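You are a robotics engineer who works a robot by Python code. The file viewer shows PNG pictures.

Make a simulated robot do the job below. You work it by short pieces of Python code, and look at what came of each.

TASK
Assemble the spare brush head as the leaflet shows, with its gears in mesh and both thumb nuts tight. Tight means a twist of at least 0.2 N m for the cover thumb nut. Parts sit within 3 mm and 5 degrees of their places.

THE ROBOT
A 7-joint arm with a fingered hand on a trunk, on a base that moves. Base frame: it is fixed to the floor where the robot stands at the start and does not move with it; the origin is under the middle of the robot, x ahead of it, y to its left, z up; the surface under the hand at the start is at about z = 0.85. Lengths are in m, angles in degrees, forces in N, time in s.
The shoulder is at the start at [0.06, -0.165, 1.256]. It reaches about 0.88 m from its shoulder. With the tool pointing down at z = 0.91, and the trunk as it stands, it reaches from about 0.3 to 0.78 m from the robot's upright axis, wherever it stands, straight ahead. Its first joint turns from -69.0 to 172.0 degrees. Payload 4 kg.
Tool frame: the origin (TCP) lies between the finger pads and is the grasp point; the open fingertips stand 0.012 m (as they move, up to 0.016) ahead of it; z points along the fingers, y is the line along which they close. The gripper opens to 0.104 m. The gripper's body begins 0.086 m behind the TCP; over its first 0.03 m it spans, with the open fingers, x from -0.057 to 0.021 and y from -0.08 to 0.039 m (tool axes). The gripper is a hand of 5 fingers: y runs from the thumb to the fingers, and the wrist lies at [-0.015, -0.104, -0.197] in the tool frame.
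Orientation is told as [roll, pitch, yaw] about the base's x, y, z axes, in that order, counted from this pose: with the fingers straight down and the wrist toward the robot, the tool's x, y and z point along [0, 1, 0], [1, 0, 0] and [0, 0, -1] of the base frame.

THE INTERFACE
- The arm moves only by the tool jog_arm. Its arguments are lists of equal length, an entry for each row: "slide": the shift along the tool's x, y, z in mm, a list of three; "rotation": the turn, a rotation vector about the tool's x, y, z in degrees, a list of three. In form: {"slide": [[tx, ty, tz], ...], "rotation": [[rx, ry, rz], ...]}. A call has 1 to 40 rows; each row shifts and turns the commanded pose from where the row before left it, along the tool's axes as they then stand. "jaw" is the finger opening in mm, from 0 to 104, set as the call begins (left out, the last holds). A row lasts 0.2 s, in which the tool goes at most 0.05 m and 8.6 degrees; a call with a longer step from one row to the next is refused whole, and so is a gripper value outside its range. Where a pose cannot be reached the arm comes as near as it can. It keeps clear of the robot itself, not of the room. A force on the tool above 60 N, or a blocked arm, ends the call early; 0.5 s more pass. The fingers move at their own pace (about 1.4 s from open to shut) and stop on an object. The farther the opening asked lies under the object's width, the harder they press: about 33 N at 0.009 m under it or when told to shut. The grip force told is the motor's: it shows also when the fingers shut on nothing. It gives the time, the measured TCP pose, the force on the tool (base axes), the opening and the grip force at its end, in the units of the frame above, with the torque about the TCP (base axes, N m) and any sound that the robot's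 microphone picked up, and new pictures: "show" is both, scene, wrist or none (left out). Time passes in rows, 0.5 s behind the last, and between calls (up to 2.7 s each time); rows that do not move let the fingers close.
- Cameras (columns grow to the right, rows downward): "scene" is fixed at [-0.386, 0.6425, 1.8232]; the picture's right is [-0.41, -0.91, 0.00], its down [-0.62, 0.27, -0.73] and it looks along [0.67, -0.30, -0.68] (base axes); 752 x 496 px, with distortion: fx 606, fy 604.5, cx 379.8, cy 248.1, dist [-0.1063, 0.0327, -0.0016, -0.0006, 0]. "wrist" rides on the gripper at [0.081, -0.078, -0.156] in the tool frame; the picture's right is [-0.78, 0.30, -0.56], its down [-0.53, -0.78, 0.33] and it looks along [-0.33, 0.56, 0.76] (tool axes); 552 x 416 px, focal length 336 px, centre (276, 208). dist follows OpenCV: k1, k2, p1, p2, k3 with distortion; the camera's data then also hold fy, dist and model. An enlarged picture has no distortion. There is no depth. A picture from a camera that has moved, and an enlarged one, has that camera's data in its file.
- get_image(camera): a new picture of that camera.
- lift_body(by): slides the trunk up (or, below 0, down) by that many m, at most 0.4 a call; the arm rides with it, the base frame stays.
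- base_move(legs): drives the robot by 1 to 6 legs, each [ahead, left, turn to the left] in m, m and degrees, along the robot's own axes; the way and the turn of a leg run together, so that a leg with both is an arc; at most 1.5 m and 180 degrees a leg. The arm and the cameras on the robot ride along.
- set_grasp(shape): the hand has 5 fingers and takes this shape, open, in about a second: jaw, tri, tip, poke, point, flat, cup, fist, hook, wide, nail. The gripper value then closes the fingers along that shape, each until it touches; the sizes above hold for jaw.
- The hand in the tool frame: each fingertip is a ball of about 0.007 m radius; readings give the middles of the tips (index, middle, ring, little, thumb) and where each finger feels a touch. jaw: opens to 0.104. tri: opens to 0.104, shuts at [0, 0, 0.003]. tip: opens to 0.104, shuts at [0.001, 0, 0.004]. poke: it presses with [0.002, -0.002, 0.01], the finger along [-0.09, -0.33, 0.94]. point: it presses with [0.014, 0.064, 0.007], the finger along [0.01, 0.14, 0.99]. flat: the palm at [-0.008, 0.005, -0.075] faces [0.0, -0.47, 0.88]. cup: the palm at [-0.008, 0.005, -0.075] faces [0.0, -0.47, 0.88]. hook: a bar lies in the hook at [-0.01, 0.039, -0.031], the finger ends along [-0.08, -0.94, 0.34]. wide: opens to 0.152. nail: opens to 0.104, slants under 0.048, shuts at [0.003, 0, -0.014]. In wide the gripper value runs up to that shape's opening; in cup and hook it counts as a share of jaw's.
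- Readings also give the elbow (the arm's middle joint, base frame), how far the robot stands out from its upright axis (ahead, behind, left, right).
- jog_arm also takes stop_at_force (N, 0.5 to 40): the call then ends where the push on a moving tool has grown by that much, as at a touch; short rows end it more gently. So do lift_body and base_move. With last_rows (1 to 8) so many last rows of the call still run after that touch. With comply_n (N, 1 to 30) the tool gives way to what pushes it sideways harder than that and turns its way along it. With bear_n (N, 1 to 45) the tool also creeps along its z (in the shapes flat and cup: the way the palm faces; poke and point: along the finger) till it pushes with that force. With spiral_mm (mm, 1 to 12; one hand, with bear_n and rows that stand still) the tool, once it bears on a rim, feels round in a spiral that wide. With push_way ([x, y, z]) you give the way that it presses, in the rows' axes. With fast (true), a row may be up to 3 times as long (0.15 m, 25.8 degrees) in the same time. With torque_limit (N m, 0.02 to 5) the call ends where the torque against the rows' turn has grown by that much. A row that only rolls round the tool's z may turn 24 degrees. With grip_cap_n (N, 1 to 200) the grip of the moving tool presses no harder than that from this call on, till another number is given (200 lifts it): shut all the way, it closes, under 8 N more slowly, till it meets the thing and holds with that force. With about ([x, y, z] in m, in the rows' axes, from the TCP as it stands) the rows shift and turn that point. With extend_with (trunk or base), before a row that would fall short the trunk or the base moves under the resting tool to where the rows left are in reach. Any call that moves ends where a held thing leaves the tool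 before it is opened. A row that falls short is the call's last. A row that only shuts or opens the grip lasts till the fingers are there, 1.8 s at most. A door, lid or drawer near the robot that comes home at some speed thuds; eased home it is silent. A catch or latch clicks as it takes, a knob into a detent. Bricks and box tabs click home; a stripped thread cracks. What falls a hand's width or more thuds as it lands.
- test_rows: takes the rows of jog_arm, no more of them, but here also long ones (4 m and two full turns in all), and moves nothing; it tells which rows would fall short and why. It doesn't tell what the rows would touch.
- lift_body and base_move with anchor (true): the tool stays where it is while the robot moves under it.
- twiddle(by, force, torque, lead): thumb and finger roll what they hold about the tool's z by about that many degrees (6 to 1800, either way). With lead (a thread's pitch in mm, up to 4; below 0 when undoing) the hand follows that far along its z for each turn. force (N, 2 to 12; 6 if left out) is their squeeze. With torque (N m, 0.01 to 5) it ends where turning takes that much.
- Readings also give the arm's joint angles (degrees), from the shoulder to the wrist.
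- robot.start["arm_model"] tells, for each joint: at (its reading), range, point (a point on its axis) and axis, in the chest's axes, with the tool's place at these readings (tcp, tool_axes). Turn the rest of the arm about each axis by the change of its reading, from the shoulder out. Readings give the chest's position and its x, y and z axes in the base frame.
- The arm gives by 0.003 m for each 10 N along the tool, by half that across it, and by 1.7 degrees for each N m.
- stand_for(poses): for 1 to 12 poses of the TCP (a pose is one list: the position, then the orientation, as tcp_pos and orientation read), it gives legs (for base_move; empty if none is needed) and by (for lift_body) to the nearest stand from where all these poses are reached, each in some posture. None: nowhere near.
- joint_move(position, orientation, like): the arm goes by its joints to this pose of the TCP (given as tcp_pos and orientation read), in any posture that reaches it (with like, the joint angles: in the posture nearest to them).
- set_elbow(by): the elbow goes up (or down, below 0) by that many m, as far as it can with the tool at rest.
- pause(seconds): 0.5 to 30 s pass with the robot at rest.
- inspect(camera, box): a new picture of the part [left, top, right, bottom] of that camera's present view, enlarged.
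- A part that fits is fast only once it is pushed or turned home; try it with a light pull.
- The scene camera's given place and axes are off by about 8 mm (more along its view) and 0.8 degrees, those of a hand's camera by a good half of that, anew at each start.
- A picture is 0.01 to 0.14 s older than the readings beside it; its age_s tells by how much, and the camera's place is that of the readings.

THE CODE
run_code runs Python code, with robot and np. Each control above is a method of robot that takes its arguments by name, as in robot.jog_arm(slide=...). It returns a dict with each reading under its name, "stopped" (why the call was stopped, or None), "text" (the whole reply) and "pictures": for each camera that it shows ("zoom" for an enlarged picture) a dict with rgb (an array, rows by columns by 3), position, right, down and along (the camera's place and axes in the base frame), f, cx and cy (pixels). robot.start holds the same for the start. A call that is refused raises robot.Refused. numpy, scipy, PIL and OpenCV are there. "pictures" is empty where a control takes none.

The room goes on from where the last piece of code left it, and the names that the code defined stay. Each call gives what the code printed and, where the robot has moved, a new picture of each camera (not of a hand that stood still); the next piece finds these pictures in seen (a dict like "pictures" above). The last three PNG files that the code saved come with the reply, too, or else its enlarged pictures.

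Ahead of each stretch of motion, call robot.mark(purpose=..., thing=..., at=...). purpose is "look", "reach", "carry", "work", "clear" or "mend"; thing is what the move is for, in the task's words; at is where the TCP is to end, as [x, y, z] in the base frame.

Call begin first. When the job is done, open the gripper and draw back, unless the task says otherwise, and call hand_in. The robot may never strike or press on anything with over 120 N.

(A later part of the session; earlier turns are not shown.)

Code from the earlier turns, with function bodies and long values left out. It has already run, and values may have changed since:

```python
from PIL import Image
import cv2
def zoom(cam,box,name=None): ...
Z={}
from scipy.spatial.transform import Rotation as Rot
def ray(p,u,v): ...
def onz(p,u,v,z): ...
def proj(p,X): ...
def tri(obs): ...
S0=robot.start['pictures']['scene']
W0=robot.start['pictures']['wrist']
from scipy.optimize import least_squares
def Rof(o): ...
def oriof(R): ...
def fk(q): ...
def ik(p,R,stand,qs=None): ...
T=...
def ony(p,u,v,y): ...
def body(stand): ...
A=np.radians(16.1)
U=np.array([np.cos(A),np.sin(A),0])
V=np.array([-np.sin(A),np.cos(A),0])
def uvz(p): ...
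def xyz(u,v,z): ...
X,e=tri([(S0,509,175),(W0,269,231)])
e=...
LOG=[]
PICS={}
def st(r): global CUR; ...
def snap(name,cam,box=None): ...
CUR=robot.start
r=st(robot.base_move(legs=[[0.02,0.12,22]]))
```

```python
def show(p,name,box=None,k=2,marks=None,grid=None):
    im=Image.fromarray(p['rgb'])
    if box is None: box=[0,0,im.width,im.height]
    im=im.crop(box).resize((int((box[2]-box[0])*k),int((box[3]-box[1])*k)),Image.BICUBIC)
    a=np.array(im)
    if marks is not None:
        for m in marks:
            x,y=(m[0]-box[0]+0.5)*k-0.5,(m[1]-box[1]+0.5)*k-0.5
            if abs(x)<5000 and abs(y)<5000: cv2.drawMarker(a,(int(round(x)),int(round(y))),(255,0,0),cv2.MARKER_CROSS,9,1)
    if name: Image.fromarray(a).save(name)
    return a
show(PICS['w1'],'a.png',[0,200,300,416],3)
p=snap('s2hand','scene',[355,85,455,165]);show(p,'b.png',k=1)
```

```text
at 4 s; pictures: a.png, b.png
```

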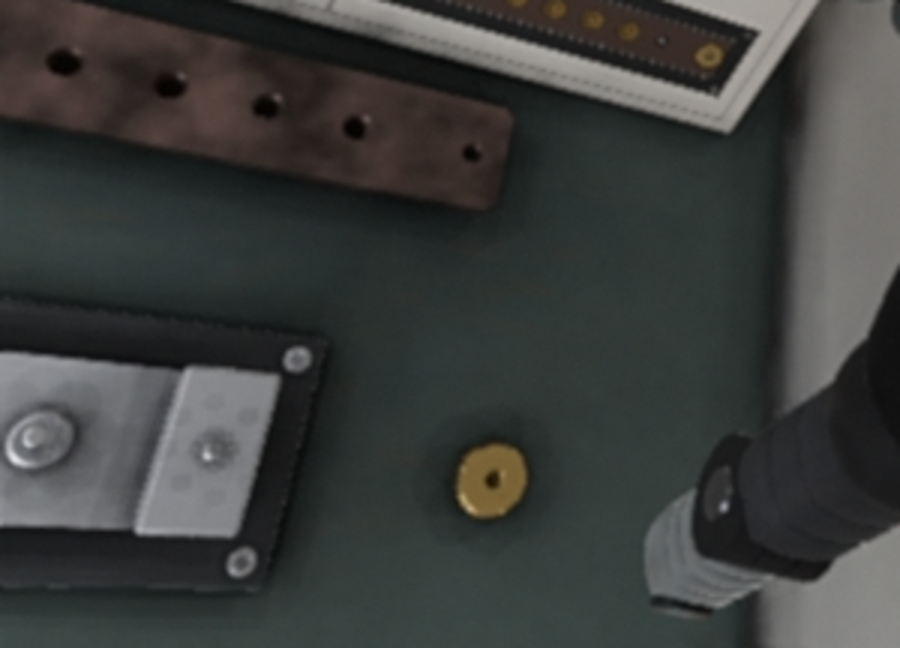

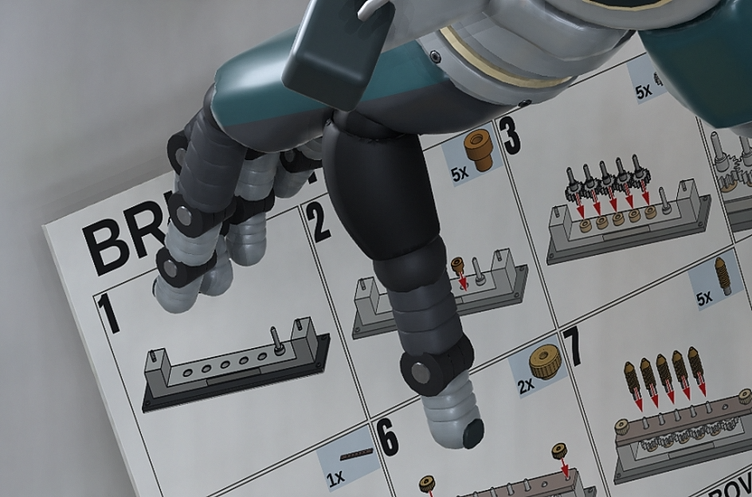

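```python
for k in Z:
    p=dict(Z[k]);p['cam']='scene';PICS['Z'+k]=p
OBS=[]
def ob(pic,sig=1.0,**kw):
    for n,uv in kw.items(): OBS.append((pic,n,np.array(uv,float),sig))
ob('ZhR',nutR=(593,156),sR=(426,161),pin=(336,228),cR=(282,20),c6=(200,67),c5=(139,102),c4=(78,138),c3=(14,175),scRF=(516,301),h5=(258,352),h4=(193,393),h3=(126,436),h2=(59,479))
ob('ZhL',h1=(298,246),h2=(368,201),h3=(436,157),h4=(502,115),h5=(567,73),scLB=(76,310),scLF=(215,427),cL=(97,28),sL=(202,221))
ob('Zcov',cL=(128,382),c1=(226,325),c2=(291,286),c3=(356,249),c4=(420,212),c5=(481,176),c6=(541,141),cR=(625,93),pin=(677,302))
ob('ZtrayR',nutL=(421,122),b5=(468,357),b4=(366,416),b3=(260,478),g5=(359,197),g4=(255,253),g3=(149,311),g2=(37,371),br5=(251,73),br4=(149,126),br3=(43,181))
ob('ZtrayL',b1=(394,386),b2=(509,320),b3=(618,256),b4=(723,194),g1=(281,212),g2=(396,150),g3=(507,90),g4=(613,32),br1=(176,75),br2=(290,17),blk=(130,89))
ob('w0a',nutR=(490,271),sR=(211,240),scRB=(293,147),scRF=(237,357),pin=(19,224))
ob('w0b',c3=(52,122),c4=(162,150),c5=(261,174),c6=(350,197),cR=(464,227))
f=lambda x,y:((x+.5)/3-.5,200+(y+.5)/3-.5)
ob('w1',0.6,nutR=f(493,479),scRB=f(297,359),scRF=f(241,562),sR=f(211,453),pin=f(33,439),c3=f(63,62),c4=f(171,84),c5=f(267,105),c6=f(357,126),cR=f(472,152))
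ob('w2a',nutL=(489,176),b5=(174,304),b4=(60,237),g5=(294,157),g4=(188,87),g3=(72,11),br5=(397,29))
ob('w2b',cL=(434,220),c1=(517,268),scLB=(102,329))
ob('w2c',blk=(120,49),br2=(91,104),br3=(200,185),br4=(302,258))
# fingertips: (picture, index of tip, uv, sigma)
TIPOBS=[('s0hand',4,(370,432),4),('s0hand',0,(176,274),4),('s2hand',4,(450,425),4),('s2hand',0,(176,292),4)]
SAMEZ=[['h1','h2','h3','h4','h5'],['b1','b2','b3','b4','b5'],['g1','g2','g3','g4','g5'],['br1','br2','br3','br4','br5'],['cL','c1','c2','c3','c4','c5','c6','cR'],['nutL','nutR'],['scRF','scRB','scLF','scLB'],['sL','sR']]
EXTRA=[]
def posekey(p): return tuple(np.round(p['tcp'],5))+tuple(np.round(p['ori'],3))
def corr(p,cal,dp=None):
    q=dict(p);B=np.array([p['right'],p['down'],p['along']]).T
    if p['cam']=='scene':
        B=Rot.from_rotvec(cal[9:12]).as_matrix()@B;pos=p['position']+cal[6:9]
    else:
        R=Rof(p['ori']);B=Rot.from_rotvec(R@cal[3:6]).as_matrix()@B;pos=p['position']+R@cal[0:3]
        if dp is not None:
            D=Rot.from_rotvec(dp[3:]).as_matrix();B=D@B;pos=p['tcp']+D@(pos-p['tcp'])+dp[:3]
    q['right'],q['down'],q['along']=B.T;q['position']=pos
    return q
P={};CAL=np.zeros(12)
def bundle(verbose=True,sp=0.0004,sr=0.06):
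    global CAL,DP,COV
    names=sorted({o[1] for o in OBS});keys=sorted({posekey(PICS[o[0]]) for o in OBS if PICS[o[0]]['cam']=='wrist'})
    for n in names:
        if n not in P:
            o=[o for o in OBS if o[1]==n][0];P[n]=onz(corr(PICS[o[0]],CAL),*o[2],0.88)
    ni={n:i for i,n in enumerate(names)};ki={k:i for i,k in enumerate(keys)}
    x0=np.r_[CAL,np.zeros(6*len(keys)),np.concatenate([P[n] for n in names])]
    pics=sorted({o[0] for o in OBS}|{o[0] for o in TIPOBS})
    pk={n:(ki.get(posekey(PICS[n])) if PICS[n]['cam']=='wrist' else None) for n in pics}
    def res(x):
        cal=x[:12];dp=x[12:12+6*len(keys)].reshape(-1,6);X=x[12+6*len(keys):].reshape(-1,3)
        C={n:corr(PICS[n],cal,None if pk[n] is None else dp[pk[n]]) for n in pics}
        r=[(proj(C[a],X[ni[n]])-uv)/s for a,n,uv,s in OBS]
        r+=[(proj(C[a],PICS[a]['tcp']+Rof(PICS[a]['ori'])@PICS[a]['tips'][i])-uv)/s for a,i,uv,s in TIPOBS]
        r+=[cal[0:3]/0.004,cal[3:6]/np.radians(.45),cal[6:9]/0.008,cal[9:12]/np.radians(.8),(dp[:,:3]/sp).ravel(),(dp[:,3:]/np.radians(sr)).ravel()]
        for g in SAMEZ:
            z=np.array([X[ni[n]][2] for n in g if n in ni])
            if len(z)>1:r.append((z-z.mean())/0.0001)
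        r.append((X[:,2]-0.88)/0.1)
        D={n:X[ni[n]] for n in names}
        for e in EXTRA: r.append(np.atleast_1d(e(D)))
        return np.concatenate(r)
    s=least_squares(res,x0,x_scale=0.001,loss='soft_l1',f_scale=2,max_nfev=30)
    CAL=s.x[:12];DP={k:s.x[12+6*i:18+6*i] for k,i in ki.items()}
    X=s.x[12+6*len(keys):].reshape(-1,3)
    COV=np.sqrt(np.diag(np.linalg.inv(s.jac.T@s.jac)))
    for n in names:P[n]=X[ni[n]]
    print('wrist',CAL[:3]*1000,np.degrees(CAL[3:6]),'+-',COV[:3]*1000,np.degrees(COV[3:6]));print('scene',CAL[6:9]*1000,np.degrees(CAL[9:]),'+-',COV[6:9]*1000)
    rr=s.fun[:2*len(OBS)].reshape(-1,2);print('rms',rr.std(),[(OBS[i][0],OBS[i][1],rr[i].round(1)) for i in range(len(OBS)) if np.abs(rr[i]).max()>2])
    print('tips',s.fun[2*len(OBS):2*len(OBS)+2*len(TIPOBS)].round(1))
    if verbose:
        for n in names: print(n,P[n],uvz(P[n]),(COV[12+6*len(keys):].reshape(-1,3)[ni[n]]*1000).round(1))
        for k in keys: print(k,DP[k][:3]*1000,np.degrees(DP[k][3:]))
EXTRA.append(lambda D:[(D['h1'][2]-D['scLB'][2]-0.02)/0.02,(np.linalg.norm(np.cross(D['h1']-D['h5'],D['sR']-D['h5'])[2])/0.14)/0.0002,np.cross(D['h1']-D['h5'],D['pin']-D['h5'])[2]/0.14/0.0002,np.cross(D['h1']-D['h5'],D['sL']-D['h5'])[2]/0.14/0.0002])
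bundle()
```

```text
wrist [-13.2202   3.5843   1.1164] [ 0.3318 -0.2457  1.6866] +- [4.8969 3.6408 2.5936] [0.3108 0.3264 0.3653]
scene [8.0585 6.5044 6.286 ] [-0.2441  0.5033  0.0883] +- [6.8979 5.7033 5.8434]
rms 5.217778837524364 [('ZhR', 'sR', array([-3.1,  0. ])), ('ZhR', 'scRF', array([-2.4, -0.1])), ('ZhL', 'h1', array([-0.1, 12.3])), ('ZhL', 'scLB', array([ -0.9, -17.3])), ('ZhL', 'sL', array([25.7, -1.1])), ('Zcov', 'c1', array([ 4.3, -0.9])), ('ZtrayR', 'nutL', array([ 5.7, -1.4])), ('ZtrayR', 'b4', array([-0.6, -2.1])), ('ZtrayR', 'g5', array([ 0.5, 11.7])), ('ZtrayR', 'br4', array([-3.8,  1.1])), ('ZtrayR', 'br3', array([-7.8,  1.5])), ('ZtrayL', 'b4', array([ 0.2, -2.2])), ('ZtrayL', 'br2', array([-10.2,   2.4])), ('ZtrayL', 'blk', array([-0. , -2.6])), ('w0a', 'sR', array([ 1.2, -2.4])), ('w0a', 'pin', array([-0.6,  4.1])), ('w0b', 'cR', array([ 0.3, -2.4])), ('w1', 'sR', array([ 1.4, -2.3])), ('w2a', 'nutL', array([-23.4,  -3.7])), ('w2a', 'b4', array([-4.6,  1.1])), ('w2a', 'g5', array([-12.6,  -0.7])), ('w2a', 'g3', array([-2.4,  1.5])), ('w2a', 'br5', array([21.7, -1.4])), ('w2b', 'cL', array([-12.7,  -3.3])), ('w2b', 'c1', array([-6.9, -3.2])), ('w2c', 'blk', array([-8.1,  0.9])), ('w2c', 'br2', array([21.1,  4.9])), ('w2c', 'br3', array([23.5,  3. ])), ('w2c', 'br4', array([23.6,  1.7]))]
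tips [-8.3  0.1 -7.4  1.  -6.2 -0.  -6.3  0.2]
b1 [0.4485 0.4855 0.867 ] [0.5655 0.3421 0.867 ] [4.8 4.1 5.7]
b2 [0.4629 0.4345 0.867 ] [0.5652 0.2891 0.867 ] [4.8 4.1 5.7]
b3 [0.478  0.3839 0.867 ] [0.5657 0.2363 0.867 ] [4.8 4.1 5.7]
b4 [0.4942 0.3329 0.8669] [0.5672 0.1828 0.8669] [4.8 4.2 5.7]
b5 [0.5079 0.2818 0.8669] [0.5662 0.1299 0.8669] [4.7 4.3 5.7]
blk [0.6709 0.5344 0.846 ] [0.7928 0.3274 0.846 ] [7.1 4.8 6.6]
br1 [0.6102 0.5223 0.9026] [0.7311 0.3326 0.9026] [8.7 4.5 8.2]
br2 [0.6247 0.4751 0.9027] [0.732  0.2832 0.9027] [9.3 4.9 8.2]
br3 [0.6397 0.4213 0.9027] [0.7314 0.2273 0.9027] [9.2 4.6 8.2]
br4 [0.6548 0.3681 0.9027] [0.7312 0.1721 0.9027] [9.1 4.8 8.2]
br5 [0.6691 0.3151 0.9027] [0.7302 0.1172 0.9027] [9.1 5.1 8.2]
c1 [0.5549 0.1078 0.8702] [ 0.5631 -0.0504  0.8702] [4.4 4.6 4.5]
c2 [0.5652 0.076  0.8703] [ 0.5641 -0.0837  0.8703] [4.4 4.6 4.5]
c3 [0.5755 0.0415 0.8702] [ 0.5645 -0.1197  0.8702] [4.4 4.7 4.5]
c4 [0.5851 0.0075 0.8702] [ 0.5642 -0.1551  0.8702] [4.4 4.9 4.5]
c5 [ 0.5948 -0.0261  0.8702] [ 0.5642 -0.19    0.8702] [4.4 5.  4.5]
c6 [ 0.6041 -0.0597  0.8703] [ 0.5638 -0.2249  0.8703] [4.5 5.2 4.5]
cL [0.541  0.1579 0.8702] [0.5636 0.0016 0.8702] [4.3 4.3 4.5]
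cR [ 0.6173 -0.1073  0.8703] [ 0.5633 -0.2743  0.8703] [4.6 5.4 4.5]
g1 [0.5231 0.5043 0.8992] [0.6425 0.3394 0.8992] [5.3 4.2 5.6]
g2 [0.5377 0.4531 0.8992] [0.6423 0.2862 0.8992] [5.3 4.2 5.6]
g3 [0.5518 0.4027 0.8992] [0.6418 0.2339 0.8992] [5.3 4.2 5.6]
g4 [0.5663 0.3516 0.8992] [0.6415 0.1808 0.8992] [5.3 4.3 5.6]
g5 [0.5751 0.3025 0.8992] [0.6364 0.1312 0.8992] [5.4 4.5 5.6]
h1 [0.4036 0.1455 0.8702] [0.4281 0.0278 0.8702] [5.  4.5 4.6]
h2 [0.419  0.1084 0.8703] [ 0.4326 -0.012   0.8703] [3.8 4.2 4.6]
h3 [0.4288 0.0748 0.8703] [ 0.4328 -0.0471  0.8703] [3.8 4.4 4.6]
h4 [0.4386 0.0409 0.8703] [ 0.4328 -0.0823  0.8703] [3.9 4.5 4.6]
h5 [0.448  0.0071 0.8703] [ 0.4323 -0.1174  0.8703] [3.8 4.6 4.6]
nutL [0.6519 0.2415 0.8649] [0.6933 0.0513 0.8649] [5.6 4.7 4.6]
nutR [ 0.4985 -0.18    0.865 ] [ 0.429  -0.3112  0.865 ] [4.1 5.4 4.6]
pin [ 0.4594 -0.0271  0.9119] [ 0.4338 -0.1535  0.9119] [3.7 4.6 4.1]
sL [0.3904 0.1839 0.9178] [0.4261 0.0684 0.9178] [4.1 6.1 4.1]
sR [ 0.4734 -0.0737  0.9179] [ 0.4344 -0.2021  0.9179] [3.8 4.8 4.1]
scLB [0.4299 0.2203 0.8584] [0.4741 0.0925 0.8584] [4.1 4.2 4.6]
scLF [0.3535 0.2036 0.8584] [0.396  0.0976 0.8584] [3.7 3.8 4.6]
scRB [ 0.5135 -0.0881  0.8584] [ 0.4689 -0.2271  0.8584] [4.1 5.  4.6]
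scRF [ 0.4442 -0.1071  0.8584] [ 0.397  -0.2261  0.8584] [3.8 5.  4.6]
(np.float64(0.535), np.float64(-0.1127), np.float64(1.0936), np.float64(0.0), np.float64(0.1), np.float64(-0.1)) [-0.2004  1.2476  1.3041] [ 0.0945 -0.0032  0.1497]
(np.float64(0.5353), np.float64(0.2164), np.float64(1.1747), np.float64(0.1), np.float64(0.1), np.float64(21.9)) [ 2.2202 -1.3689 -1.6959] [-0.138  -0.0482 -1.2477]
(np.float64(0.536), np.float64(-0.1139), np.float64(1.1728), np.float64(0.0), np.float64(0.2), np.float64(-0.1)) [-0.2002  0.1818 -0.0472] [0.0213 0.035  0.028 ]
at 4 s; pictures: none, as the robot has not moved
```

```python
EXTRA.clear()
EXTRA.append(lambda D:[np.cross(D['h1']-D['h5'],D[n]-D['h5'])[2]/0.14/0.0002 for n in ('sR','pin','sL')])
PRE={'w0','w0a','w0b','w1','s0hand'}
def bundle(verbose=True,sp=0.0004,sr=0.06,sb=0.02,loss='linear'):
    global CAL,DP,COV,BS
    names=sorted({o[1] for o in OBS});keys=sorted({posekey(PICS[o[0]]) for o in OBS if PICS[o[0]]['cam']=='wrist'})
    for n in names:
        if n not in P:
            o=[o for o in OBS if o[1]==n][0];P[n]=onz(corr(PICS[o[0]],CAL),*o[2],0.88)
    ni={n:i for i,n in enumerate(names)};ki={k:i for i,k in enumerate(keys)};nk=6*len(keys)
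    x0=np.r_[CAL,np.zeros(3),np.zeros(nk),np.concatenate([P[n] for n in names])]
    pics=sorted({o[0] for o in OBS}|{o[0] for o in TIPOBS})
    pk={n:(ki.get(posekey(PICS[n])) if PICS[n]['cam']=='wrist' else None) for n in pics}
    def res(x):
        cal=x[:12];bs=x[12:15];dp=x[15:15+nk].reshape(-1,6);X=x[15+nk:].reshape(-1,3)
        Rb=Rot.from_rotvec([0,0,bs[2]]).as_matrix();tb=np.r_[bs[:2],0]
        C={n:corr(PICS[n],cal,None if pk[n] is None else dp[pk[n]]) for n in pics}
        for n in pics:
            if n in PRE and C[n]['cam']=='wrist':
                c=C[n];c['position']=Rb@c['position']+tb
                for a in ('right','down','along'):c[a]=Rb@c[a]
        r=[(proj(C[a],X[ni[n]])-uv)/s for a,n,uv,s in OBS]
        for a,i,uv,s in TIPOBS:
            t=PICS[a]['tcp']+Rof(PICS[a]['ori'])@PICS[a]['tips'][i]
            if a in PRE and C[a]['cam']=='scene':t=Rb@t+tb
            r.append((proj(C[a],t)-uv)/s)
        r+=[cal[0:3]/0.004,cal[3:6]/np.radians(.45),cal[6:9]/0.008,cal[9:12]/np.radians(.8),(dp[:,:3]/sp).ravel(),(dp[:,3:]/np.radians(sr)).ravel(),bs/sb]
        for g in SAMEZ:
            z=np.array([X[ni[n]][2] for n in g if n in ni])
            if len(z)>1:r.append((z-z.mean())/0.0001)
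        r.append((X[:,2]-0.88)/0.1)
        D={n:X[ni[n]] for n in names}
        for e in EXTRA: r.append(np.atleast_1d(e(D)))
        return np.concatenate(r)
    s=least_squares(res,x0,x_scale='jac',method='lm' if loss=='linear' else 'trf',loss=loss,f_scale=2,max_nfev=None if loss=='linear' else 30)
    CAL=s.x[:12];BS=s.x[12:15];DP={k:s.x[15+6*i:21+6*i] for k,i in ki.items()}
    X=s.x[15+nk:].reshape(-1,3)
    COV=np.sqrt(np.diag(np.linalg.inv(s.jac.T@s.jac)))
    for n in names:P[n]=X[ni[n]]
    print('wrist',CAL[:3]*1000,np.degrees(CAL[3:6]),'+-',COV[:3]*1000,np.degrees(COV[3:6]));print('scene',CAL[6:9]*1000,np.degrees(CAL[9:]),'+-',COV[6:9]*1000,'base',BS[:2]*1000,np.degrees(BS[2]))
    rr=s.fun[:2*len(OBS)].reshape(-1,2);print('rms',rr.std(),[(OBS[i][0],OBS[i][1],rr[i].round(1)) for i in range(len(OBS)) if np.abs(rr[i]).max()>2])
    print('tips',s.fun[2*len(OBS):2*len(OBS)+2*len(TIPOBS)].round(1))
    if verbose:
        for n in names: print(n,P[n],uvz(P[n]),(COV[15+nk:].reshape(-1,3)[ni[n]]*1000).round(1))
        for k in keys: print(np.array(k),DP[k][:3]*1000,np.degrees(DP[k][3:]))
CAL=np.zeros(12);P.clear()
bundle()
for n in ('w2','w2a','w2b','s2hand'): print({a:b for a,b in PICS[n].items() if a not in('rgb','tips')})
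```

```text
wrist [-1.4393  3.3511 -2.3781] [-0.0044 -0.0913  0.3184] +- [2.4377 2.5967 2.1702] [0.2545 0.2222 0.2961]
scene [ 0.7952 -0.9971  5.1946] [0.1947 0.1647 0.7499] +- [5.645  5.4793 4.7515] base [ 0.9281 -2.2431] 0.07749128182171278
rms 0.440930530008152 []
tips [-0.5 -0.8  0.6  0.4 -0.2 -0.3  0.2  0.2]
b1 [0.4407 0.4964 0.879 ] [0.561  0.3547 0.879 ] [3.6 1.8 3.6]
b2 [0.4552 0.4462 0.879 ] [0.5611 0.3024 0.879 ] [3.5 1.7 3.6]
b3 [0.4704 0.3963 0.879 ] [0.5618 0.2504 0.879 ] [3.5 1.6 3.6]
b4 [0.4855 0.3466 0.879 ] [0.5625 0.1984 0.879 ] [3.5 1.5 3.6]
b5 [0.5    0.2967 0.879 ] [0.5627 0.1464 0.879 ] [3.5 1.6 3.6]
blk [0.6497 0.5487 0.8682] [0.7764 0.347  0.8682] [4.4 2.  4. ]
br1 [0.5769 0.537  0.9364] [0.7032 0.356  0.9364] [4.  1.9 3.4]
br2 [0.5921 0.4869 0.9363] [0.7039 0.3036 0.9363] [3.9 1.7 3.4]
br3 [0.6062 0.4366 0.9364] [0.7035 0.2513 0.9364] [3.9 1.6 3.4]
br4 [0.6214 0.3873 0.9364] [0.7044 0.1998 0.9364] [3.9 1.5 3.4]
br5 [0.6363 0.3377 0.9364] [0.705  0.148  0.9364] [4.  1.5 3.4]
c1 [0.5577 0.1214 0.8724] [ 0.5695 -0.0381  0.8724] [3.7 2.2 3.6]
c2 [0.5682 0.0879 0.8724] [ 0.5703 -0.0731  0.8724] [3.8 2.4 3.6]
c3 [0.5777 0.0546 0.8724] [ 0.5702 -0.1078  0.8724] [3.9 2.6 3.6]
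c4 [0.5879 0.0206 0.8724] [ 0.5705 -0.1433  0.8724] [4.  2.7 3.6]
c5 [ 0.5982 -0.0128  0.8724] [ 0.5712 -0.1782  0.8724] [4.1 2.9 3.6]
c6 [ 0.608  -0.0464  0.8724] [ 0.5713 -0.2132  0.8724] [4.2 3.1 3.6]
cL [0.5433 0.1696 0.8724] [0.569  0.0123 0.8724] [3.6 2.  3.6]
cR [ 0.6219 -0.0938  0.8724] [ 0.5715 -0.2625  0.8724] [4.4 3.4 3.6]
g1 [0.508  0.5165 0.9172] [0.6313 0.3554 0.9172] [3.7 1.8 3.4]
g2 [0.5228 0.4664 0.9172] [0.6316 0.3031 0.9172] [3.7 1.6 3.4]
g3 [0.5374 0.4164 0.9172] [0.6317 0.251  0.9172] [3.6 1.5 3.4]
g4 [0.5525 0.3666 0.9172] [0.6325 0.199  0.9172] [3.6 1.4 3.4]
g5 [0.5671 0.3165 0.9172] [0.6327 0.1468 0.9172] [3.7 1.5 3.4]
h1 [0.4114 0.1524 0.8715] [0.4375 0.0323 0.8715] [3.2 2.2 3.6]
h2 [0.4221 0.1185 0.8715] [ 0.4384 -0.0032  0.8715] [3.2 2.3 3.6]
h3 [0.4321 0.0852 0.8715] [ 0.4388 -0.038   0.8715] [3.3 2.4 3.6]
h4 [0.4421 0.0516 0.8715] [ 0.4391 -0.073   0.8715] [3.4 2.6 3.6]
h5 [0.4523 0.018  0.8715] [ 0.4395 -0.1081  0.8715] [3.5 2.8 3.5]
nutL [0.6594 0.2544 0.8629] [0.7041 0.0615 0.8629] [4.2 1.8 3.7]
nutR [ 0.506  -0.17    0.8629] [ 0.439  -0.3037  0.8629] [4.1 3.9 3.7]
pin [ 0.463  -0.0163  0.9129] [ 0.4403 -0.1441  0.9129] [3.6 2.9 3.3]
sL [0.3965 0.201  0.9185] [0.4367 0.0832 0.9185] [3.1 1.9 3.3]
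sR [ 0.4769 -0.0633  0.9185] [ 0.4406 -0.1931  0.9185] [3.7 3.1 3.3]
scLB [0.426  0.2327 0.8581] [0.4738 0.1054 0.8581] [3.3 1.8 3.7]
scLF [0.3572 0.2119 0.8581] [0.402  0.1046 0.8581] [3.1 2.  3.7]
scRB [ 0.5186 -0.0768  0.8581] [ 0.477  -0.2176  0.8581] [3.9 3.3 3.7]
scRF [ 0.4495 -0.0972  0.8581] [ 0.4049 -0.218   0.8581] [3.8 3.4 3.7]
[ 0.535  -0.1127  1.0936  0.      0.1    -0.1   ] [0.1627 0.4497 0.2406] [ 0.0449 -0.0289  0.016 ]
[ 0.5353  0.2164  1.1747  0.1     0.1    21.9   ] [0.0065 0.0045 0.0194] [ 0.015   0.0004 -0.0053]
[ 0.536  -0.1139  1.1728  0.      0.2    -0.1   ] [-0.1379 -0.4662 -0.235 ] [-0.0589  0.0368 -0.0168]
{'position': array([0.4334, 0.2624, 1.3294]), 'right': array([ 0.5663, -0.6093,  0.555 ]), 'down': array([-0.5217, -0.7863, -0.331 ]), 'along': array([ 0.638 , -0.1022, -0.7632]), 'f': 336.3, 'cx': 276.0, 'cy': 208.0, 'age_s': 0.03, 'cam': 'wrist', 'tcp': array([0.5353, 0.2164, 1.1747]), 'ori': array([ 0.1,  0.1, 21.9])}
{'position': array([0.4334, 0.2624, 1.3294]), 'right': array([ 0.5663, -0.6093,  0.555 ]), 'down': array([-0.5217, -0.7863, -0.331 ]), 'along': array([ 0.638 , -0.1022, -0.7632]), 'f': 874.4, 'cx': 717.6, 'cy': 98.8, 'age_s': 0.03, 'cam': 'wrist', 'tcp': array([0.5353, 0.2164, 1.1747]), 'ori': array([ 0.1,  0.1, 21.9])}
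{'position': array([0.4334, 0.2624, 1.3294]), 'right': array([ 0.5663, -0.6093,  0.555 ]), 'down': array([-0.5217, -0.7863, -0.331 ]), 'along': array([ 0.638 , -0.1022, -0.7632]), 'f': 874.4, 'cx': 717.6, 'cy': -124.8, 'age_s': 0.03, 'cam': 'wrist', 'tcp': array([0.5353, 0.2164, 1.1747]), 'ori': array([ 0.1,  0.1, 21.9])}
{'position': array([-0.386 ,  0.6425,  1.8232]), 'right': array([-0.4051, -0.9143,  0.    ]), 'down': array([-0.6202,  0.2748, -0.7347]), 'along': array([ 0.6717, -0.2977, -0.6784]), 'f': 3699.1, 'cx': 220.6, 'cy': 1006.1, 'age_s': 0.054, 'cam': 'scene', 'tcp': array([0.5353, 0.2164, 1.1747]), 'ori': array([ 0.1,  0.1, 21.9])}
at 4 s; pictures: none, as the robot has not moved
```

```python
from scipy.spatial.transform import Slerp
A=np.radians(16.7);U=np.array([np.cos(A),np.sin(A),0]);V=np.array([-np.sin(A),np.cos(A),0]);YAW=16.7
def here(): return np.array(CUR['tcp_pos'],float),Rof(CUR['orientation'])
def rows_to(wps,step=0.035,rstep=7.0,ease=True,blend=0.02,nmin=1):
    """wps: list of (pos, R); smooth path from the measured pose"""
    p0,R0_=here();ps=[p0]+[np.array(w[0],float) for w in wps];Rs=[R0_]+[w[1] for w in wps]
    L=[max(np.linalg.norm(ps[i+1]-ps[i])/step,np.degrees(Rot.from_matrix(Rs[i].T@Rs[i+1]).magnitude())/rstep,1e-6) for i in range(len(ps)-1)]
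    c=np.r_[0,np.cumsum(L)];tot=c[-1];sl=Slerp(c,Rot.from_matrix(np.array(Rs)));ps=np.array(ps)
    if ease and tot>1.0:
        n=int(np.ceil(tot+1.6));w=np.minimum(1,np.minimum((np.arange(n)+.7)/1.7,(n-np.arange(n)-.4)/1.9))
        while w.sum()<tot: n+=1;w=np.minimum(1,np.minimum((np.arange(n)+.7)/1.7,(n-np.arange(n)-.4)/1.9))
    else:
        n=max(int(np.ceil(tot)),nmin);w=np.ones(n)
    s=np.clip(np.cumsum(w)/w.sum()*tot,0,tot)
    sli=[];rot=[];p,R=p0,R0_
    for t in s:
        q=np.array([np.interp(t,c,ps[:,i]) for i in range(3)]);Q=sl(t).as_matrix()
        sli.append(list(R.T@(q-p)*1000));rot.append(list(np.degrees(Rot.from_matrix(R.T@Q).as_rotvec())));p,R=q,Q
    return sli,rot
def brief(r):
    print('t',r['clock'],'uvz',uvz(r['tcp_pos'])*1000,'ori',r['orientation'],'F',r['wrist_force'],'T',r['torque'],'w',r['gripper_width'],'ff',r['finger_force'],'stop',r['stopped'])
    known=('clock','tcp_pos','orientation','wrist_force','torque','gripper_width','finger_force','shape','fingertips','joint angles','elbow','trunk travel','robot x','stands out','chest')
    for l in r['text'].split('\n'):
        if not l.startswith(known): print('   |',l)
def go(wps,still=0,step=0.035,rstep=7.0,ease=True,nmin=1,**kw):
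    sli,rot=rows_to(wps,step,rstep,ease,nmin=nmin)
    sli+=[[0,0,0]]*still;rot+=[[0,0,0]]*still
    r=st(robot.jog_arm(slide=[[float(a) for a in s] for s in sli],rotation=[[float(a) for a in s] for s in rot],**kw));brief(r);return r
def stay(n=1,**kw):
    r=st(robot.jog_arm(slide=[[0,0,0]]*n,rotation=[[0,0,0]]*n,**kw));brief(r);return r
def Ry(y): return Rof([0,0,y])
tgt=P['b5']+[0,0,0.05]
robot.mark(purpose='reach',thing='first bushing',at=list(tgt))
r=st(robot.set_grasp(shape='tri'));print(r['fingertips'])
sli,rot=rows_to([(tgt,Ry(YAW))]);print(robot.test_rows(slide=sli,rotation=rot)['text'])
r=go([(tgt,Ry(YAW))],jaw=40);print(r['fingertips'],r['joint angles'],uvz(tgt))
```

```text
[[0.0082, 0.058, 0.003], [-0.009, 0.0589, 0.0039], [-0.0246, -0.0065, -0.0533], [-0.0354, -0.0105, -0.0556], [0.0003, -0.0586, 0.0021]]
every row is in reach
fingertips at the last pose, as now bent (base frame): [[0.552, 0.322, 0.926], [0.558, 0.306, 0.925], [0.499, 0.272, 0.982], [0.499, 0.261, 0.985], [0.442, 0.281, 0.927]]
t 7.8 uvz [562.447  141.0229 929.4   ] ori [0.0, -0.2, 16.8] F [-0.7, -0.4, -0.5] T [0.0, 0.03, -0.01] w 0.0394 ff 0.1 stop None
   | joints allow a turn about the tool's z of: [70.0, -220.0]
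[[0.0087, 0.0265, 0.0034], [-0.0087, 0.0269, 0.0042], [-0.0254, -0.0068, -0.0545], [-0.0355, -0.0081, -0.0607], [-0.0002, -0.0273, 0.0032]] [25.8, 18.0, -45.2, 103.4, 2.2, -85.0, 51.5] [0.5642 0.1405 0.929 ]
at 8 s; pictures: scene, wrist
```

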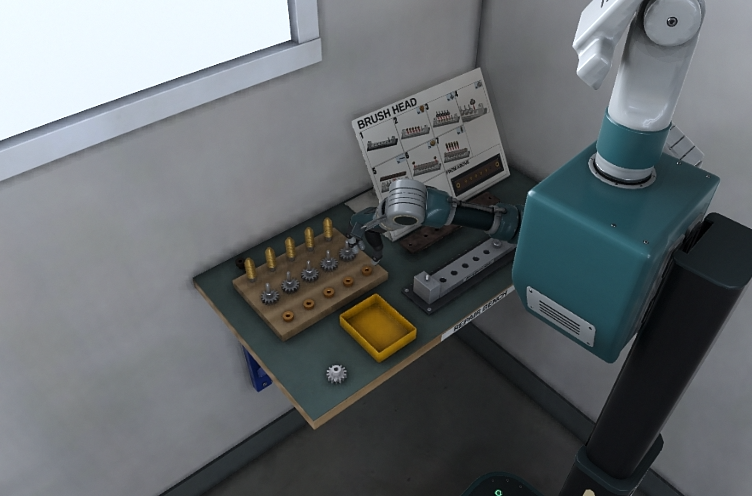

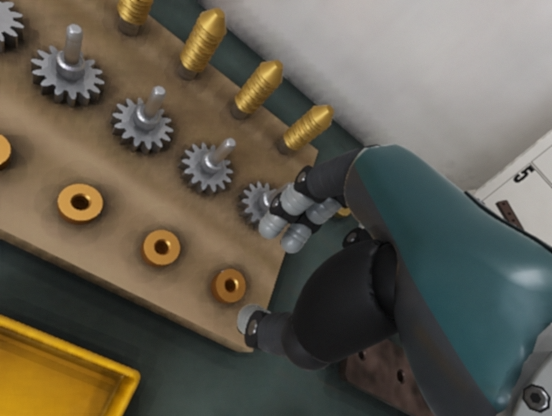

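```python
def cp(name):
    p=PICS[name];return corr(p,CAL,DP.get(posekey(p)) if p['cam']=='wrist' else None)
def tipsW(p): return [p['tcp']+Rof(p['ori'])@t for t in p['tips']]
def circ(a,c,X,r,k=1,off=(0,0),col=(255,0,0),normal=None):
    X=np.array(X)
    if normal is None:
        d=X-c['position'];normal=d/np.linalg.norm(d)
    normal=np.array(normal,float);e1=np.cross(normal,[0.3,0.9,0.1]);e1/=np.linalg.norm(e1);e2=np.cross(normal,e1)
    pts=np.array([proj(c,X+r*(np.cos(t)*e1+np.sin(t)*e2)) for t in np.linspace(0,2*np.pi,40)])
    pts=(pts-off+.5)*k-.5
    if np.abs(pts).max()<5000: cv2.polylines(a,[(pts*16).astype(np.int32)],True,col,1,cv2.LINE_AA,4)
def overlay(name,out,k=2,pts=(),tips=True,circles=()):
    c=cp(name);a=show(PICS[name],None,k=k,marks=[proj(c,P[n] if isinstance(n,str) else n) for n in pts])
    if tips:
        for i,t in enumerate(tipsW(PICS[name])):
            if i in (0,1,4): circ(a,c,t,0.007,k,col=(0,255,0))
    for X,r in circles: circ(a,c,X,r,k,normal=[0,0,1],col=(255,0,255))
    Image.fromarray(a).save(out)
snap('w3','wrist');snap('w3a','wrist',[170,200,350,350]);snap('s3','scene',[325,220,405,285])
overlay('w3','a.png',2,pts=list(P));overlay('w3a','b.png',2,pts=['b5']);overlay('s3','c.png',1.5,pts=list(P))
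```

```text
at 8 s; pictures: a.png, b.png, c.png
```

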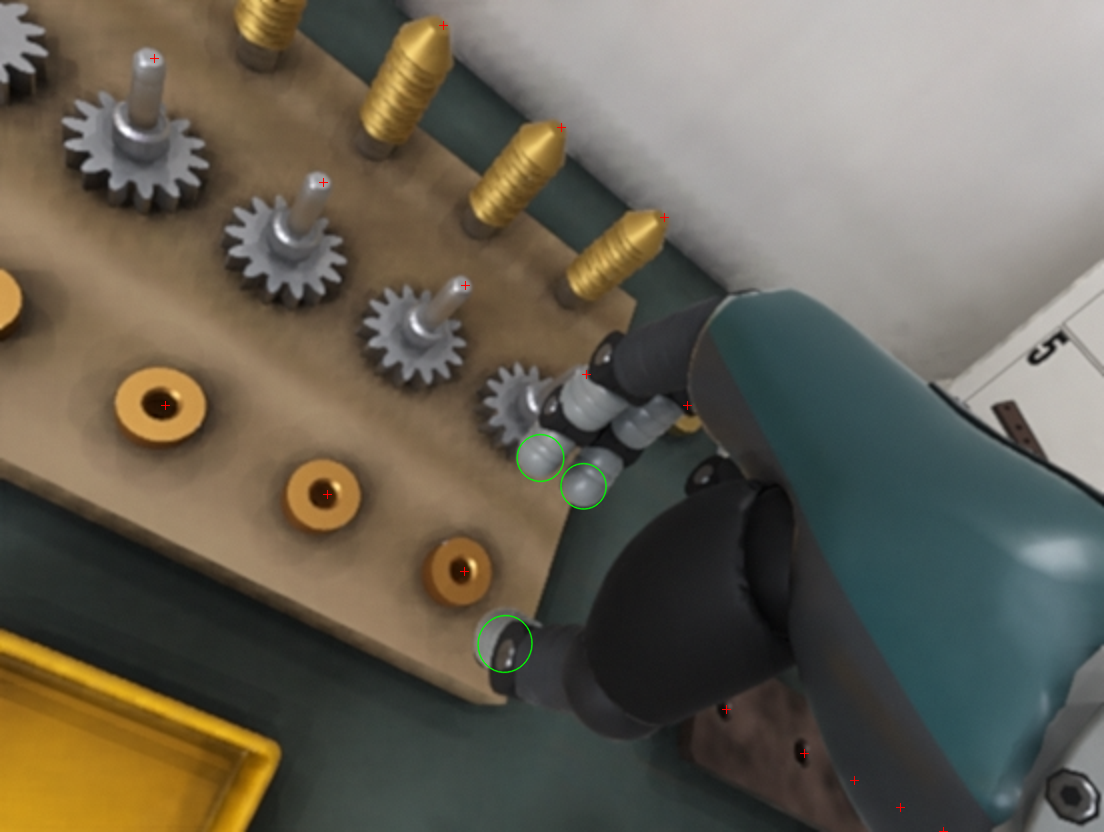

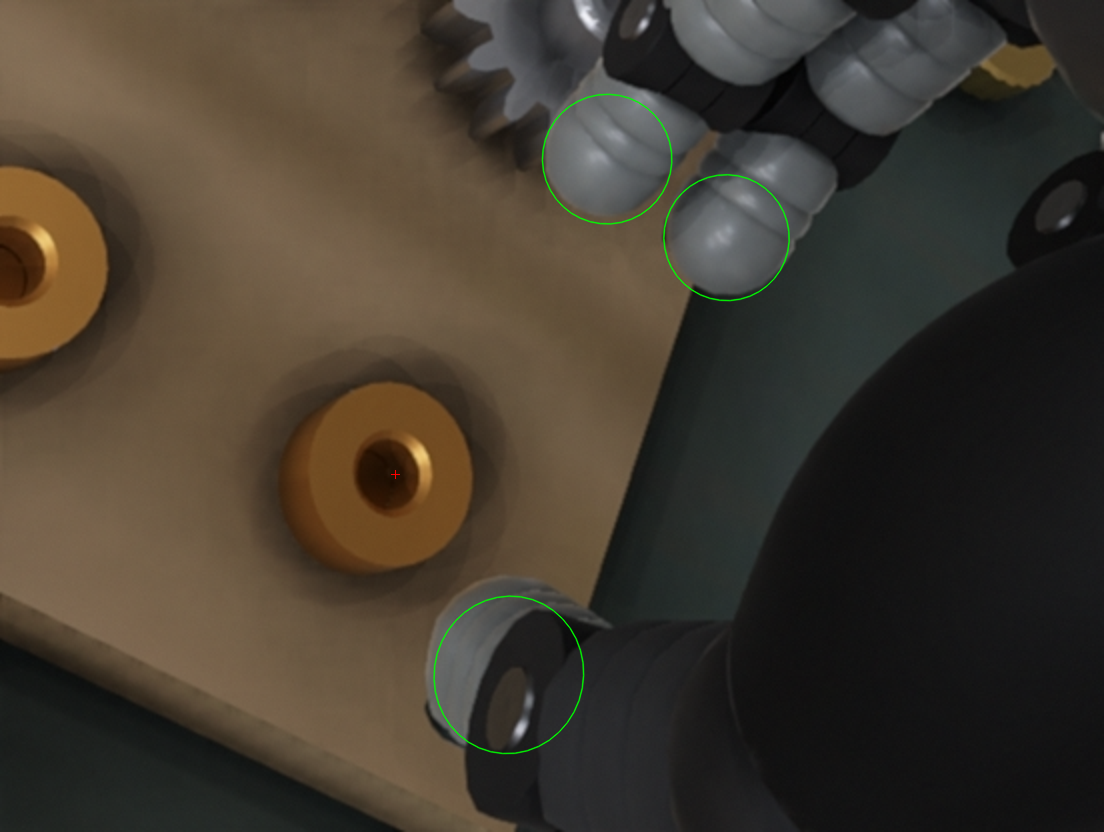

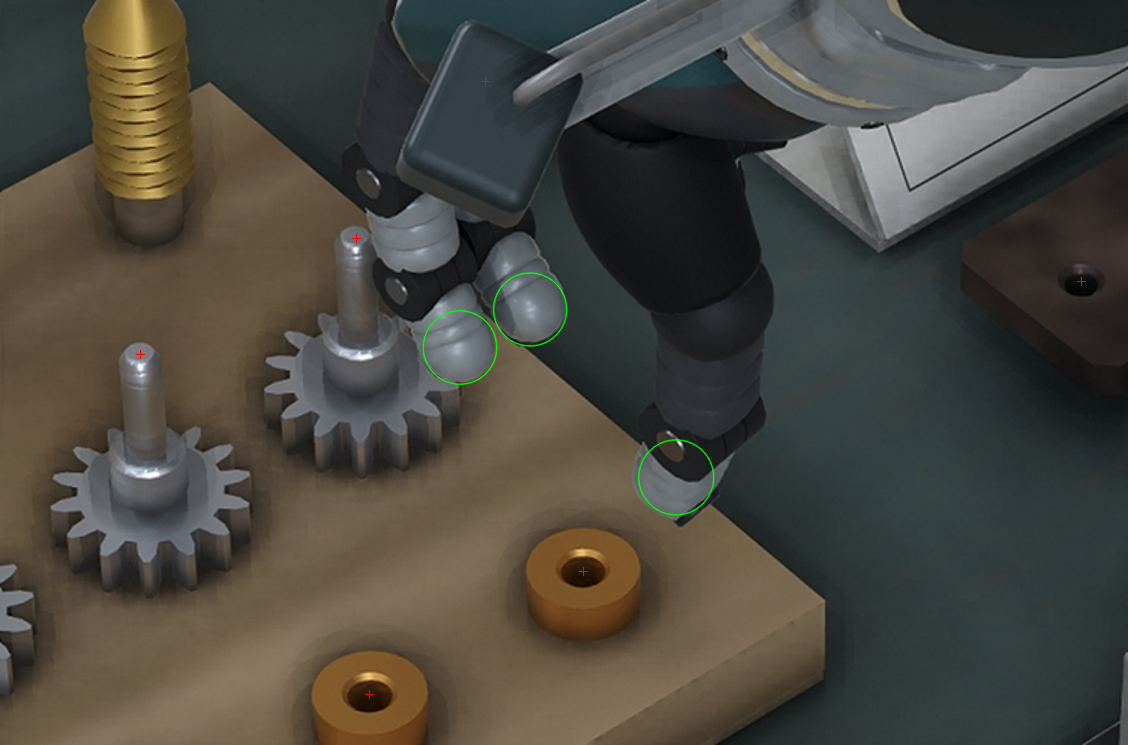

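```python
def dk(x,y,k): return ((x+.5)/k-.5,(y+.5)/k-.5)
ob('w3',0.7,g2=dk(148,57,2),g3=dk(317,180,2),g4=dk(461,285,2),b3=dk(160,404,2),b4=dk(324,494,2),br3=dk(436,22,2),br4=dk(553,127,2),br5=dk(657,216,2),cL=dk(724,709,2),c1=dk(802,752,2))
ob('w3a',1,b5=dk(390.5,473.5,2))
TIPOBS+=[('w3a',0,dk(607,155,2),2),('w3a',1,dk(728,234,2),2),('s3',0,dk(460,345,1.5),1.5),('s3',1,dk(531,308,1.5),1.5)]
bundle()
overlay('s3','c.png',1.5,pts=list(P),circles=[(P['b5'],0.011),(P['b5']-[0,0,0.01],0.011),(P['g4']-[0,0,0.035],0.02),(P['g4']-[0,0,0.045],0.02)])
overlay('w3a','b.png',2,pts=['b5'],circles=[(P['b5'],0.011),(P['b5']-[0,0,0.01],0.011)])
```

```text
wrist [-1.4022  2.369  -3.1341] [-0.0544  0.0255  0.3767] +- [1.1363 1.3122 1.534 ] [0.1432 0.1066 0.2622]
scene [-1.0898 -2.1614  9.4985] [0.254  0.273  0.8592] +- [3.7788 4.889  3.1841] base [ 0.4669 -3.9763] 0.23345871798949294
rms 0.506561657854332 [('w3', 'br4', array([ 2. , -0.5]))]
tips [-0.4 -0.5  0.7  0.6 -0.2  0.   0.4  0.4 -0.5 -0.  -1.  -0.3  0.7 -0.6  0.2 -1. ]
b1 [0.4392 0.4974 0.8793] [0.5636 0.3502 0.8793] [1.6 0.8 1.6]
b2 [0.4538 0.4472 0.8793] [0.5632 0.2979 0.8793] [1.5 0.8 1.6]
b3 [0.4691 0.3973 0.8793] [0.5635 0.2457 0.8793] [1.4 0.7 1.6]
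b4 [0.4843 0.3474 0.8793] [0.5637 0.1936 0.8793] [1.4 0.6 1.6]
b5 [0.499  0.2972 0.8793] [0.5634 0.1413 0.8793] [1.4 0.6 1.6]
blk [0.649  0.5503 0.8679] [0.7798 0.3406 0.8679] [2.  0.9 2. ]
br1 [0.5764 0.5383 0.9361] [0.7067 0.35   0.9361] [1.9 0.8 1.6]
br2 [0.5914 0.4882 0.9361] [0.7068 0.2976 0.9361] [1.7 0.7 1.6]
br3 [0.6056 0.438  0.9361] [0.7059 0.2455 0.9361] [1.6 0.7 1.6]
br4 [0.6205 0.3885 0.9361] [0.706  0.1938 0.9361] [1.6 0.7 1.6]
br5 [0.6356 0.3388 0.9361] [0.7061 0.1418 0.9361] [1.6 0.7 1.6]
c1 [0.5566 0.1222 0.8727] [ 0.5682 -0.0429  0.8727] [1.7 0.9 1.7]
c2 [0.5673 0.0886 0.8727] [ 0.5688 -0.0781  0.8727] [1.9 1.1 1.7]
c3 [0.5767 0.0553 0.8727] [ 0.5683 -0.1128  0.8727] [2.  1.1 1.7]
c4 [0.587  0.0213 0.8727] [ 0.5683 -0.1483  0.8727] [2.1 1.2 1.7]
c5 [ 0.5973 -0.0122  0.8727] [ 0.5686 -0.1833  0.8727] [2.2 1.2 1.7]
c6 [ 0.6072 -0.0457  0.8727] [ 0.5685 -0.2183  0.8727] [2.3 1.3 1.7]
cL [0.5421 0.1703 0.8727] [0.5682 0.0073 0.8727] [1.6 0.8 1.7]
cR [ 0.6211 -0.0931  0.8727] [ 0.5681 -0.2677  0.8727] [2.5 1.5 1.7]
g1 [0.5068 0.5177 0.9174] [0.6342 0.3502 0.9174] [1.7 0.7 1.6]
g2 [0.5217 0.4675 0.9174] [0.634  0.2979 0.9174] [1.6 0.6 1.6]
g3 [0.5363 0.4175 0.9174] [0.6337 0.2458 0.9174] [1.5 0.6 1.6]
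g4 [0.5514 0.3675 0.9174] [0.6338 0.1935 0.9174] [1.5 0.6 1.6]
g5 [0.5661 0.3174 0.9174] [0.6335 0.1413 0.9174] [1.5 0.6 1.6]
h1 [0.4102 0.1528 0.872 ] [0.4368 0.0285 0.872 ] [1.6 1.1 1.7]
h2 [0.4209 0.1189 0.8719] [ 0.4373 -0.0071  0.8719] [1.8 1.1 1.7]
h3 [0.431  0.0855 0.8719] [ 0.4374 -0.0419  0.8719] [1.8 1.1 1.7]
h4 [0.441  0.052  0.8719] [ 0.4373 -0.0769  0.8719] [2.  1.2 1.7]
h5 [0.4512 0.0184 0.8719] [ 0.4374 -0.1121  0.8719] [2.  1.2 1.7]
nutL [0.6584 0.2554 0.863 ] [0.704  0.0554 0.863 ] [1.7 0.9 1.8]
nutR [ 0.5053 -0.1697  0.863 ] [ 0.4352 -0.3078  0.863 ] [2.8 1.6 1.8]
pin [ 0.4619 -0.016   0.9135] [ 0.4378 -0.148   0.9135] [2.1 1.2 1.6]
sL [0.3953 0.2014 0.9191] [0.4365 0.0793 0.9191] [1.6 1.  1.6]
sR [ 0.4759 -0.063   0.9191] [ 0.4377 -0.1971  0.9191] [2.3 1.3 1.6]
scLB [0.4247 0.2334 0.8585] [0.4739 0.1015 0.8585] [1.4 0.9 1.7]
scLF [0.3559 0.2123 0.8585] [0.4018 0.1011 0.8585] [1.5 1.2 1.7]
scRB [ 0.5177 -0.0764  0.8585] [ 0.4739 -0.2219  0.8585] [2.4 1.3 1.7]
scRF [ 0.4485 -0.0968  0.8585] [ 0.4018 -0.2216  0.8585] [2.4 1.4 1.7]
[ 0.4982  0.2967  0.9294  0.     -0.2    16.8   ] [ 0.1931 -0.1913  0.0834] [ 0.0109 -0.0261 -0.0567]
[ 0.535  -0.1127  1.0936  0.      0.1    -0.1   ] [0.1638 0.4982 0.213 ] [ 0.0445 -0.0253  0.0158]
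[ 0.5353  0.2164  1.1747  0.1     0.1    21.9   ] [-0.183   0.1947 -0.0278] [0.0151 0.0201 0.0502]
[ 0.536  -0.1139  1.1728  0.      0.2    -0.1   ] [-0.1744 -0.5226 -0.2345] [-0.0662  0.0417 -0.0162]
at 8 s; pictures: c.png, b.png
```

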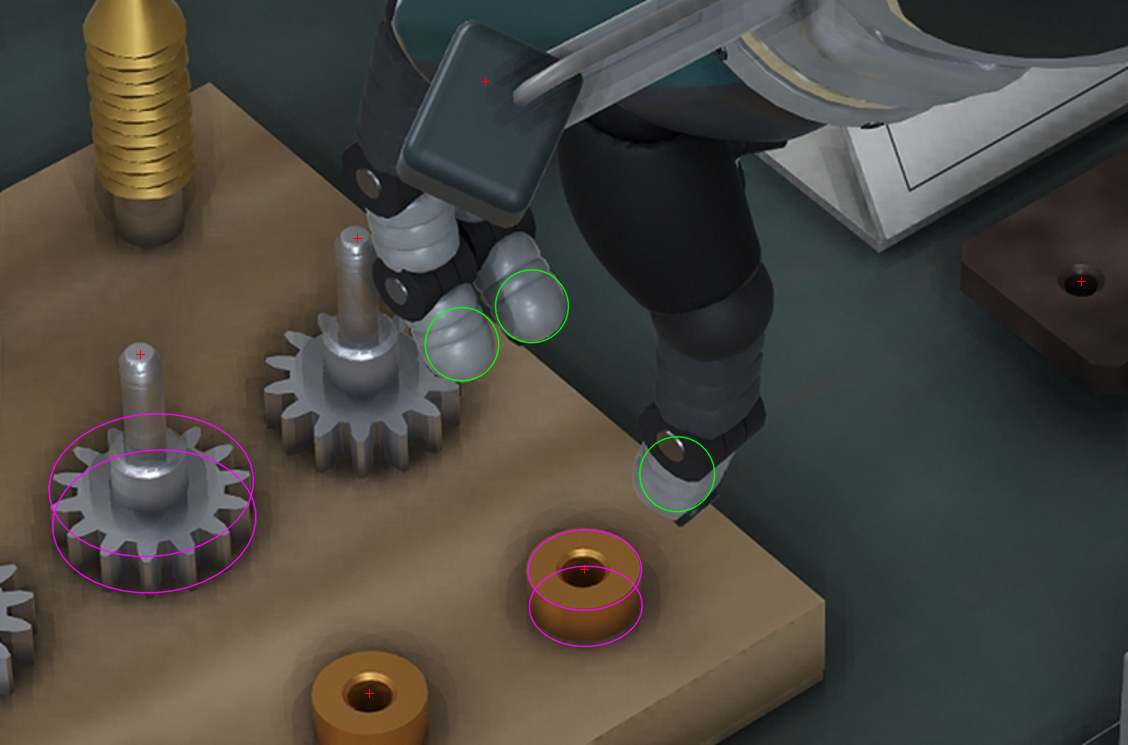

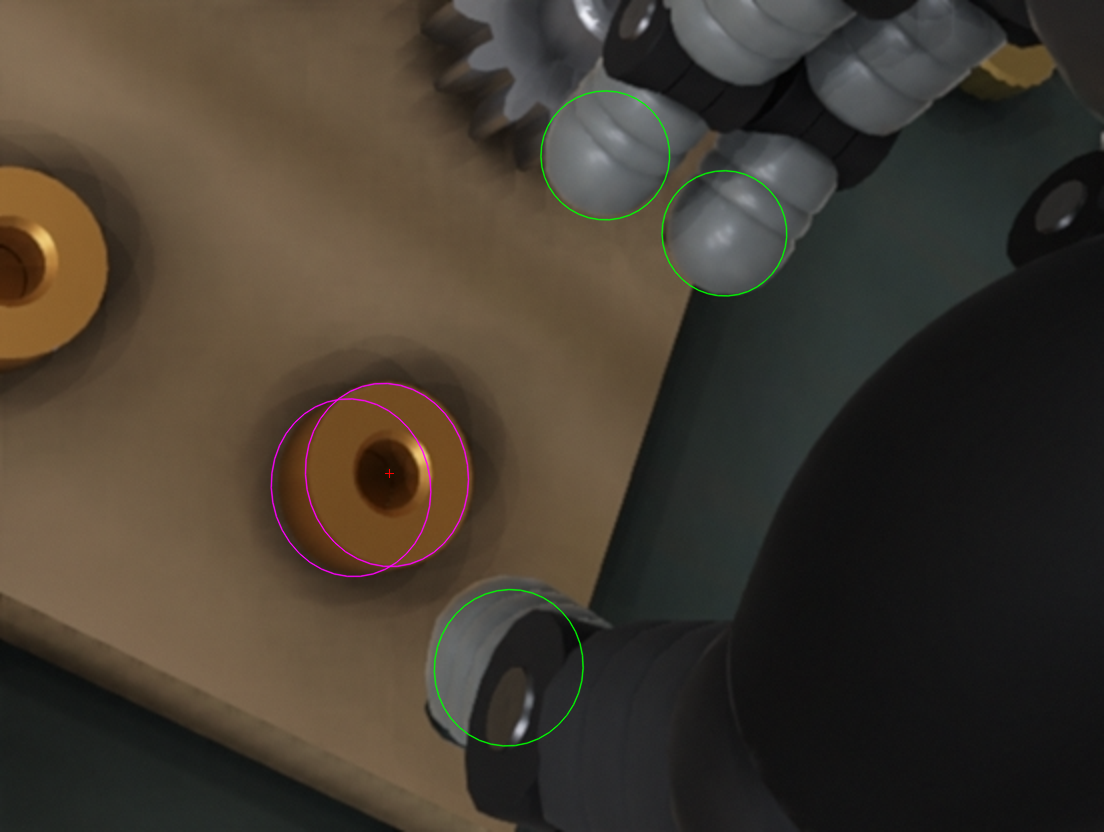

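```python
def down(d,f=2.0,step=0.002,**kw):
    n=int(np.ceil(d/step));p,R=here();s=list(R.T@np.array([0,0,-d/n*1000]))
    r=st(robot.jog_arm(slide=[[float(a) for a in s]]*n,rotation=[[0,0,0]]*n,stop_at_force=f,**kw));brief(r);return r
g=P['b5']-0.0012*U
robot.mark(purpose='reach',thing='first bushing',at=[g[0],g[1],0.882])
go([(np.r_[g[:2],0.887],Ry(YAW))],step=0.025,jaw=36)
r=down(0.009,1.5,0.0015);print(r['fingertips'])
snap('w4a','wrist',[190,210,340,350]);snap('s4','scene',[335,235,405,290])
overlay('w4a','b.png',1.5,pts=['b5']);overlay('s4','c.png',1.3,pts=list(P))
```

```text
t 9.3 uvz [562.3992 142.6033 887.5   ] ori [0.2, 0.1, 16.9] F [0.5, 0.6, -0.3] T [-0.03, 0.04, -0.02] w 0.0369 ff 0.0 stop None
   | joints allow a turn about the tool's z of: [80.0, -210.0]
t 10.6 uvz [563.5677 141.6263 883.    ] ori [0.2, 0.1, 16.9] F [-0.8, 0.6, 0.5] T [0.05, -0.06, 0.05] w 0.0369 ff 0.1 stop stopped in row 4: the force on the tool changed by as much as was asked; the commanded pose now lies on the row's line, as far along as the tool got
   | touch: [[0.0119, 0.0257, 0.0119], -, -, -, -]
   | joints allow a turn about the tool's z of: [90.0, -210.0]
   | stopped in row 4: the force on the tool changed by as much as was asked; the commanded pose now lies on the row's line, as far along as the tool got
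[[0.0087, 0.0253, 0.0039], [-0.0092, 0.0255, 0.0043], [-0.0254, -0.0068, -0.0545], [-0.0355, -0.0079, -0.0617], [0.0004, -0.0265, 0.003]]
at 11 s; pictures: scene, wrist, b.png, c.png
```

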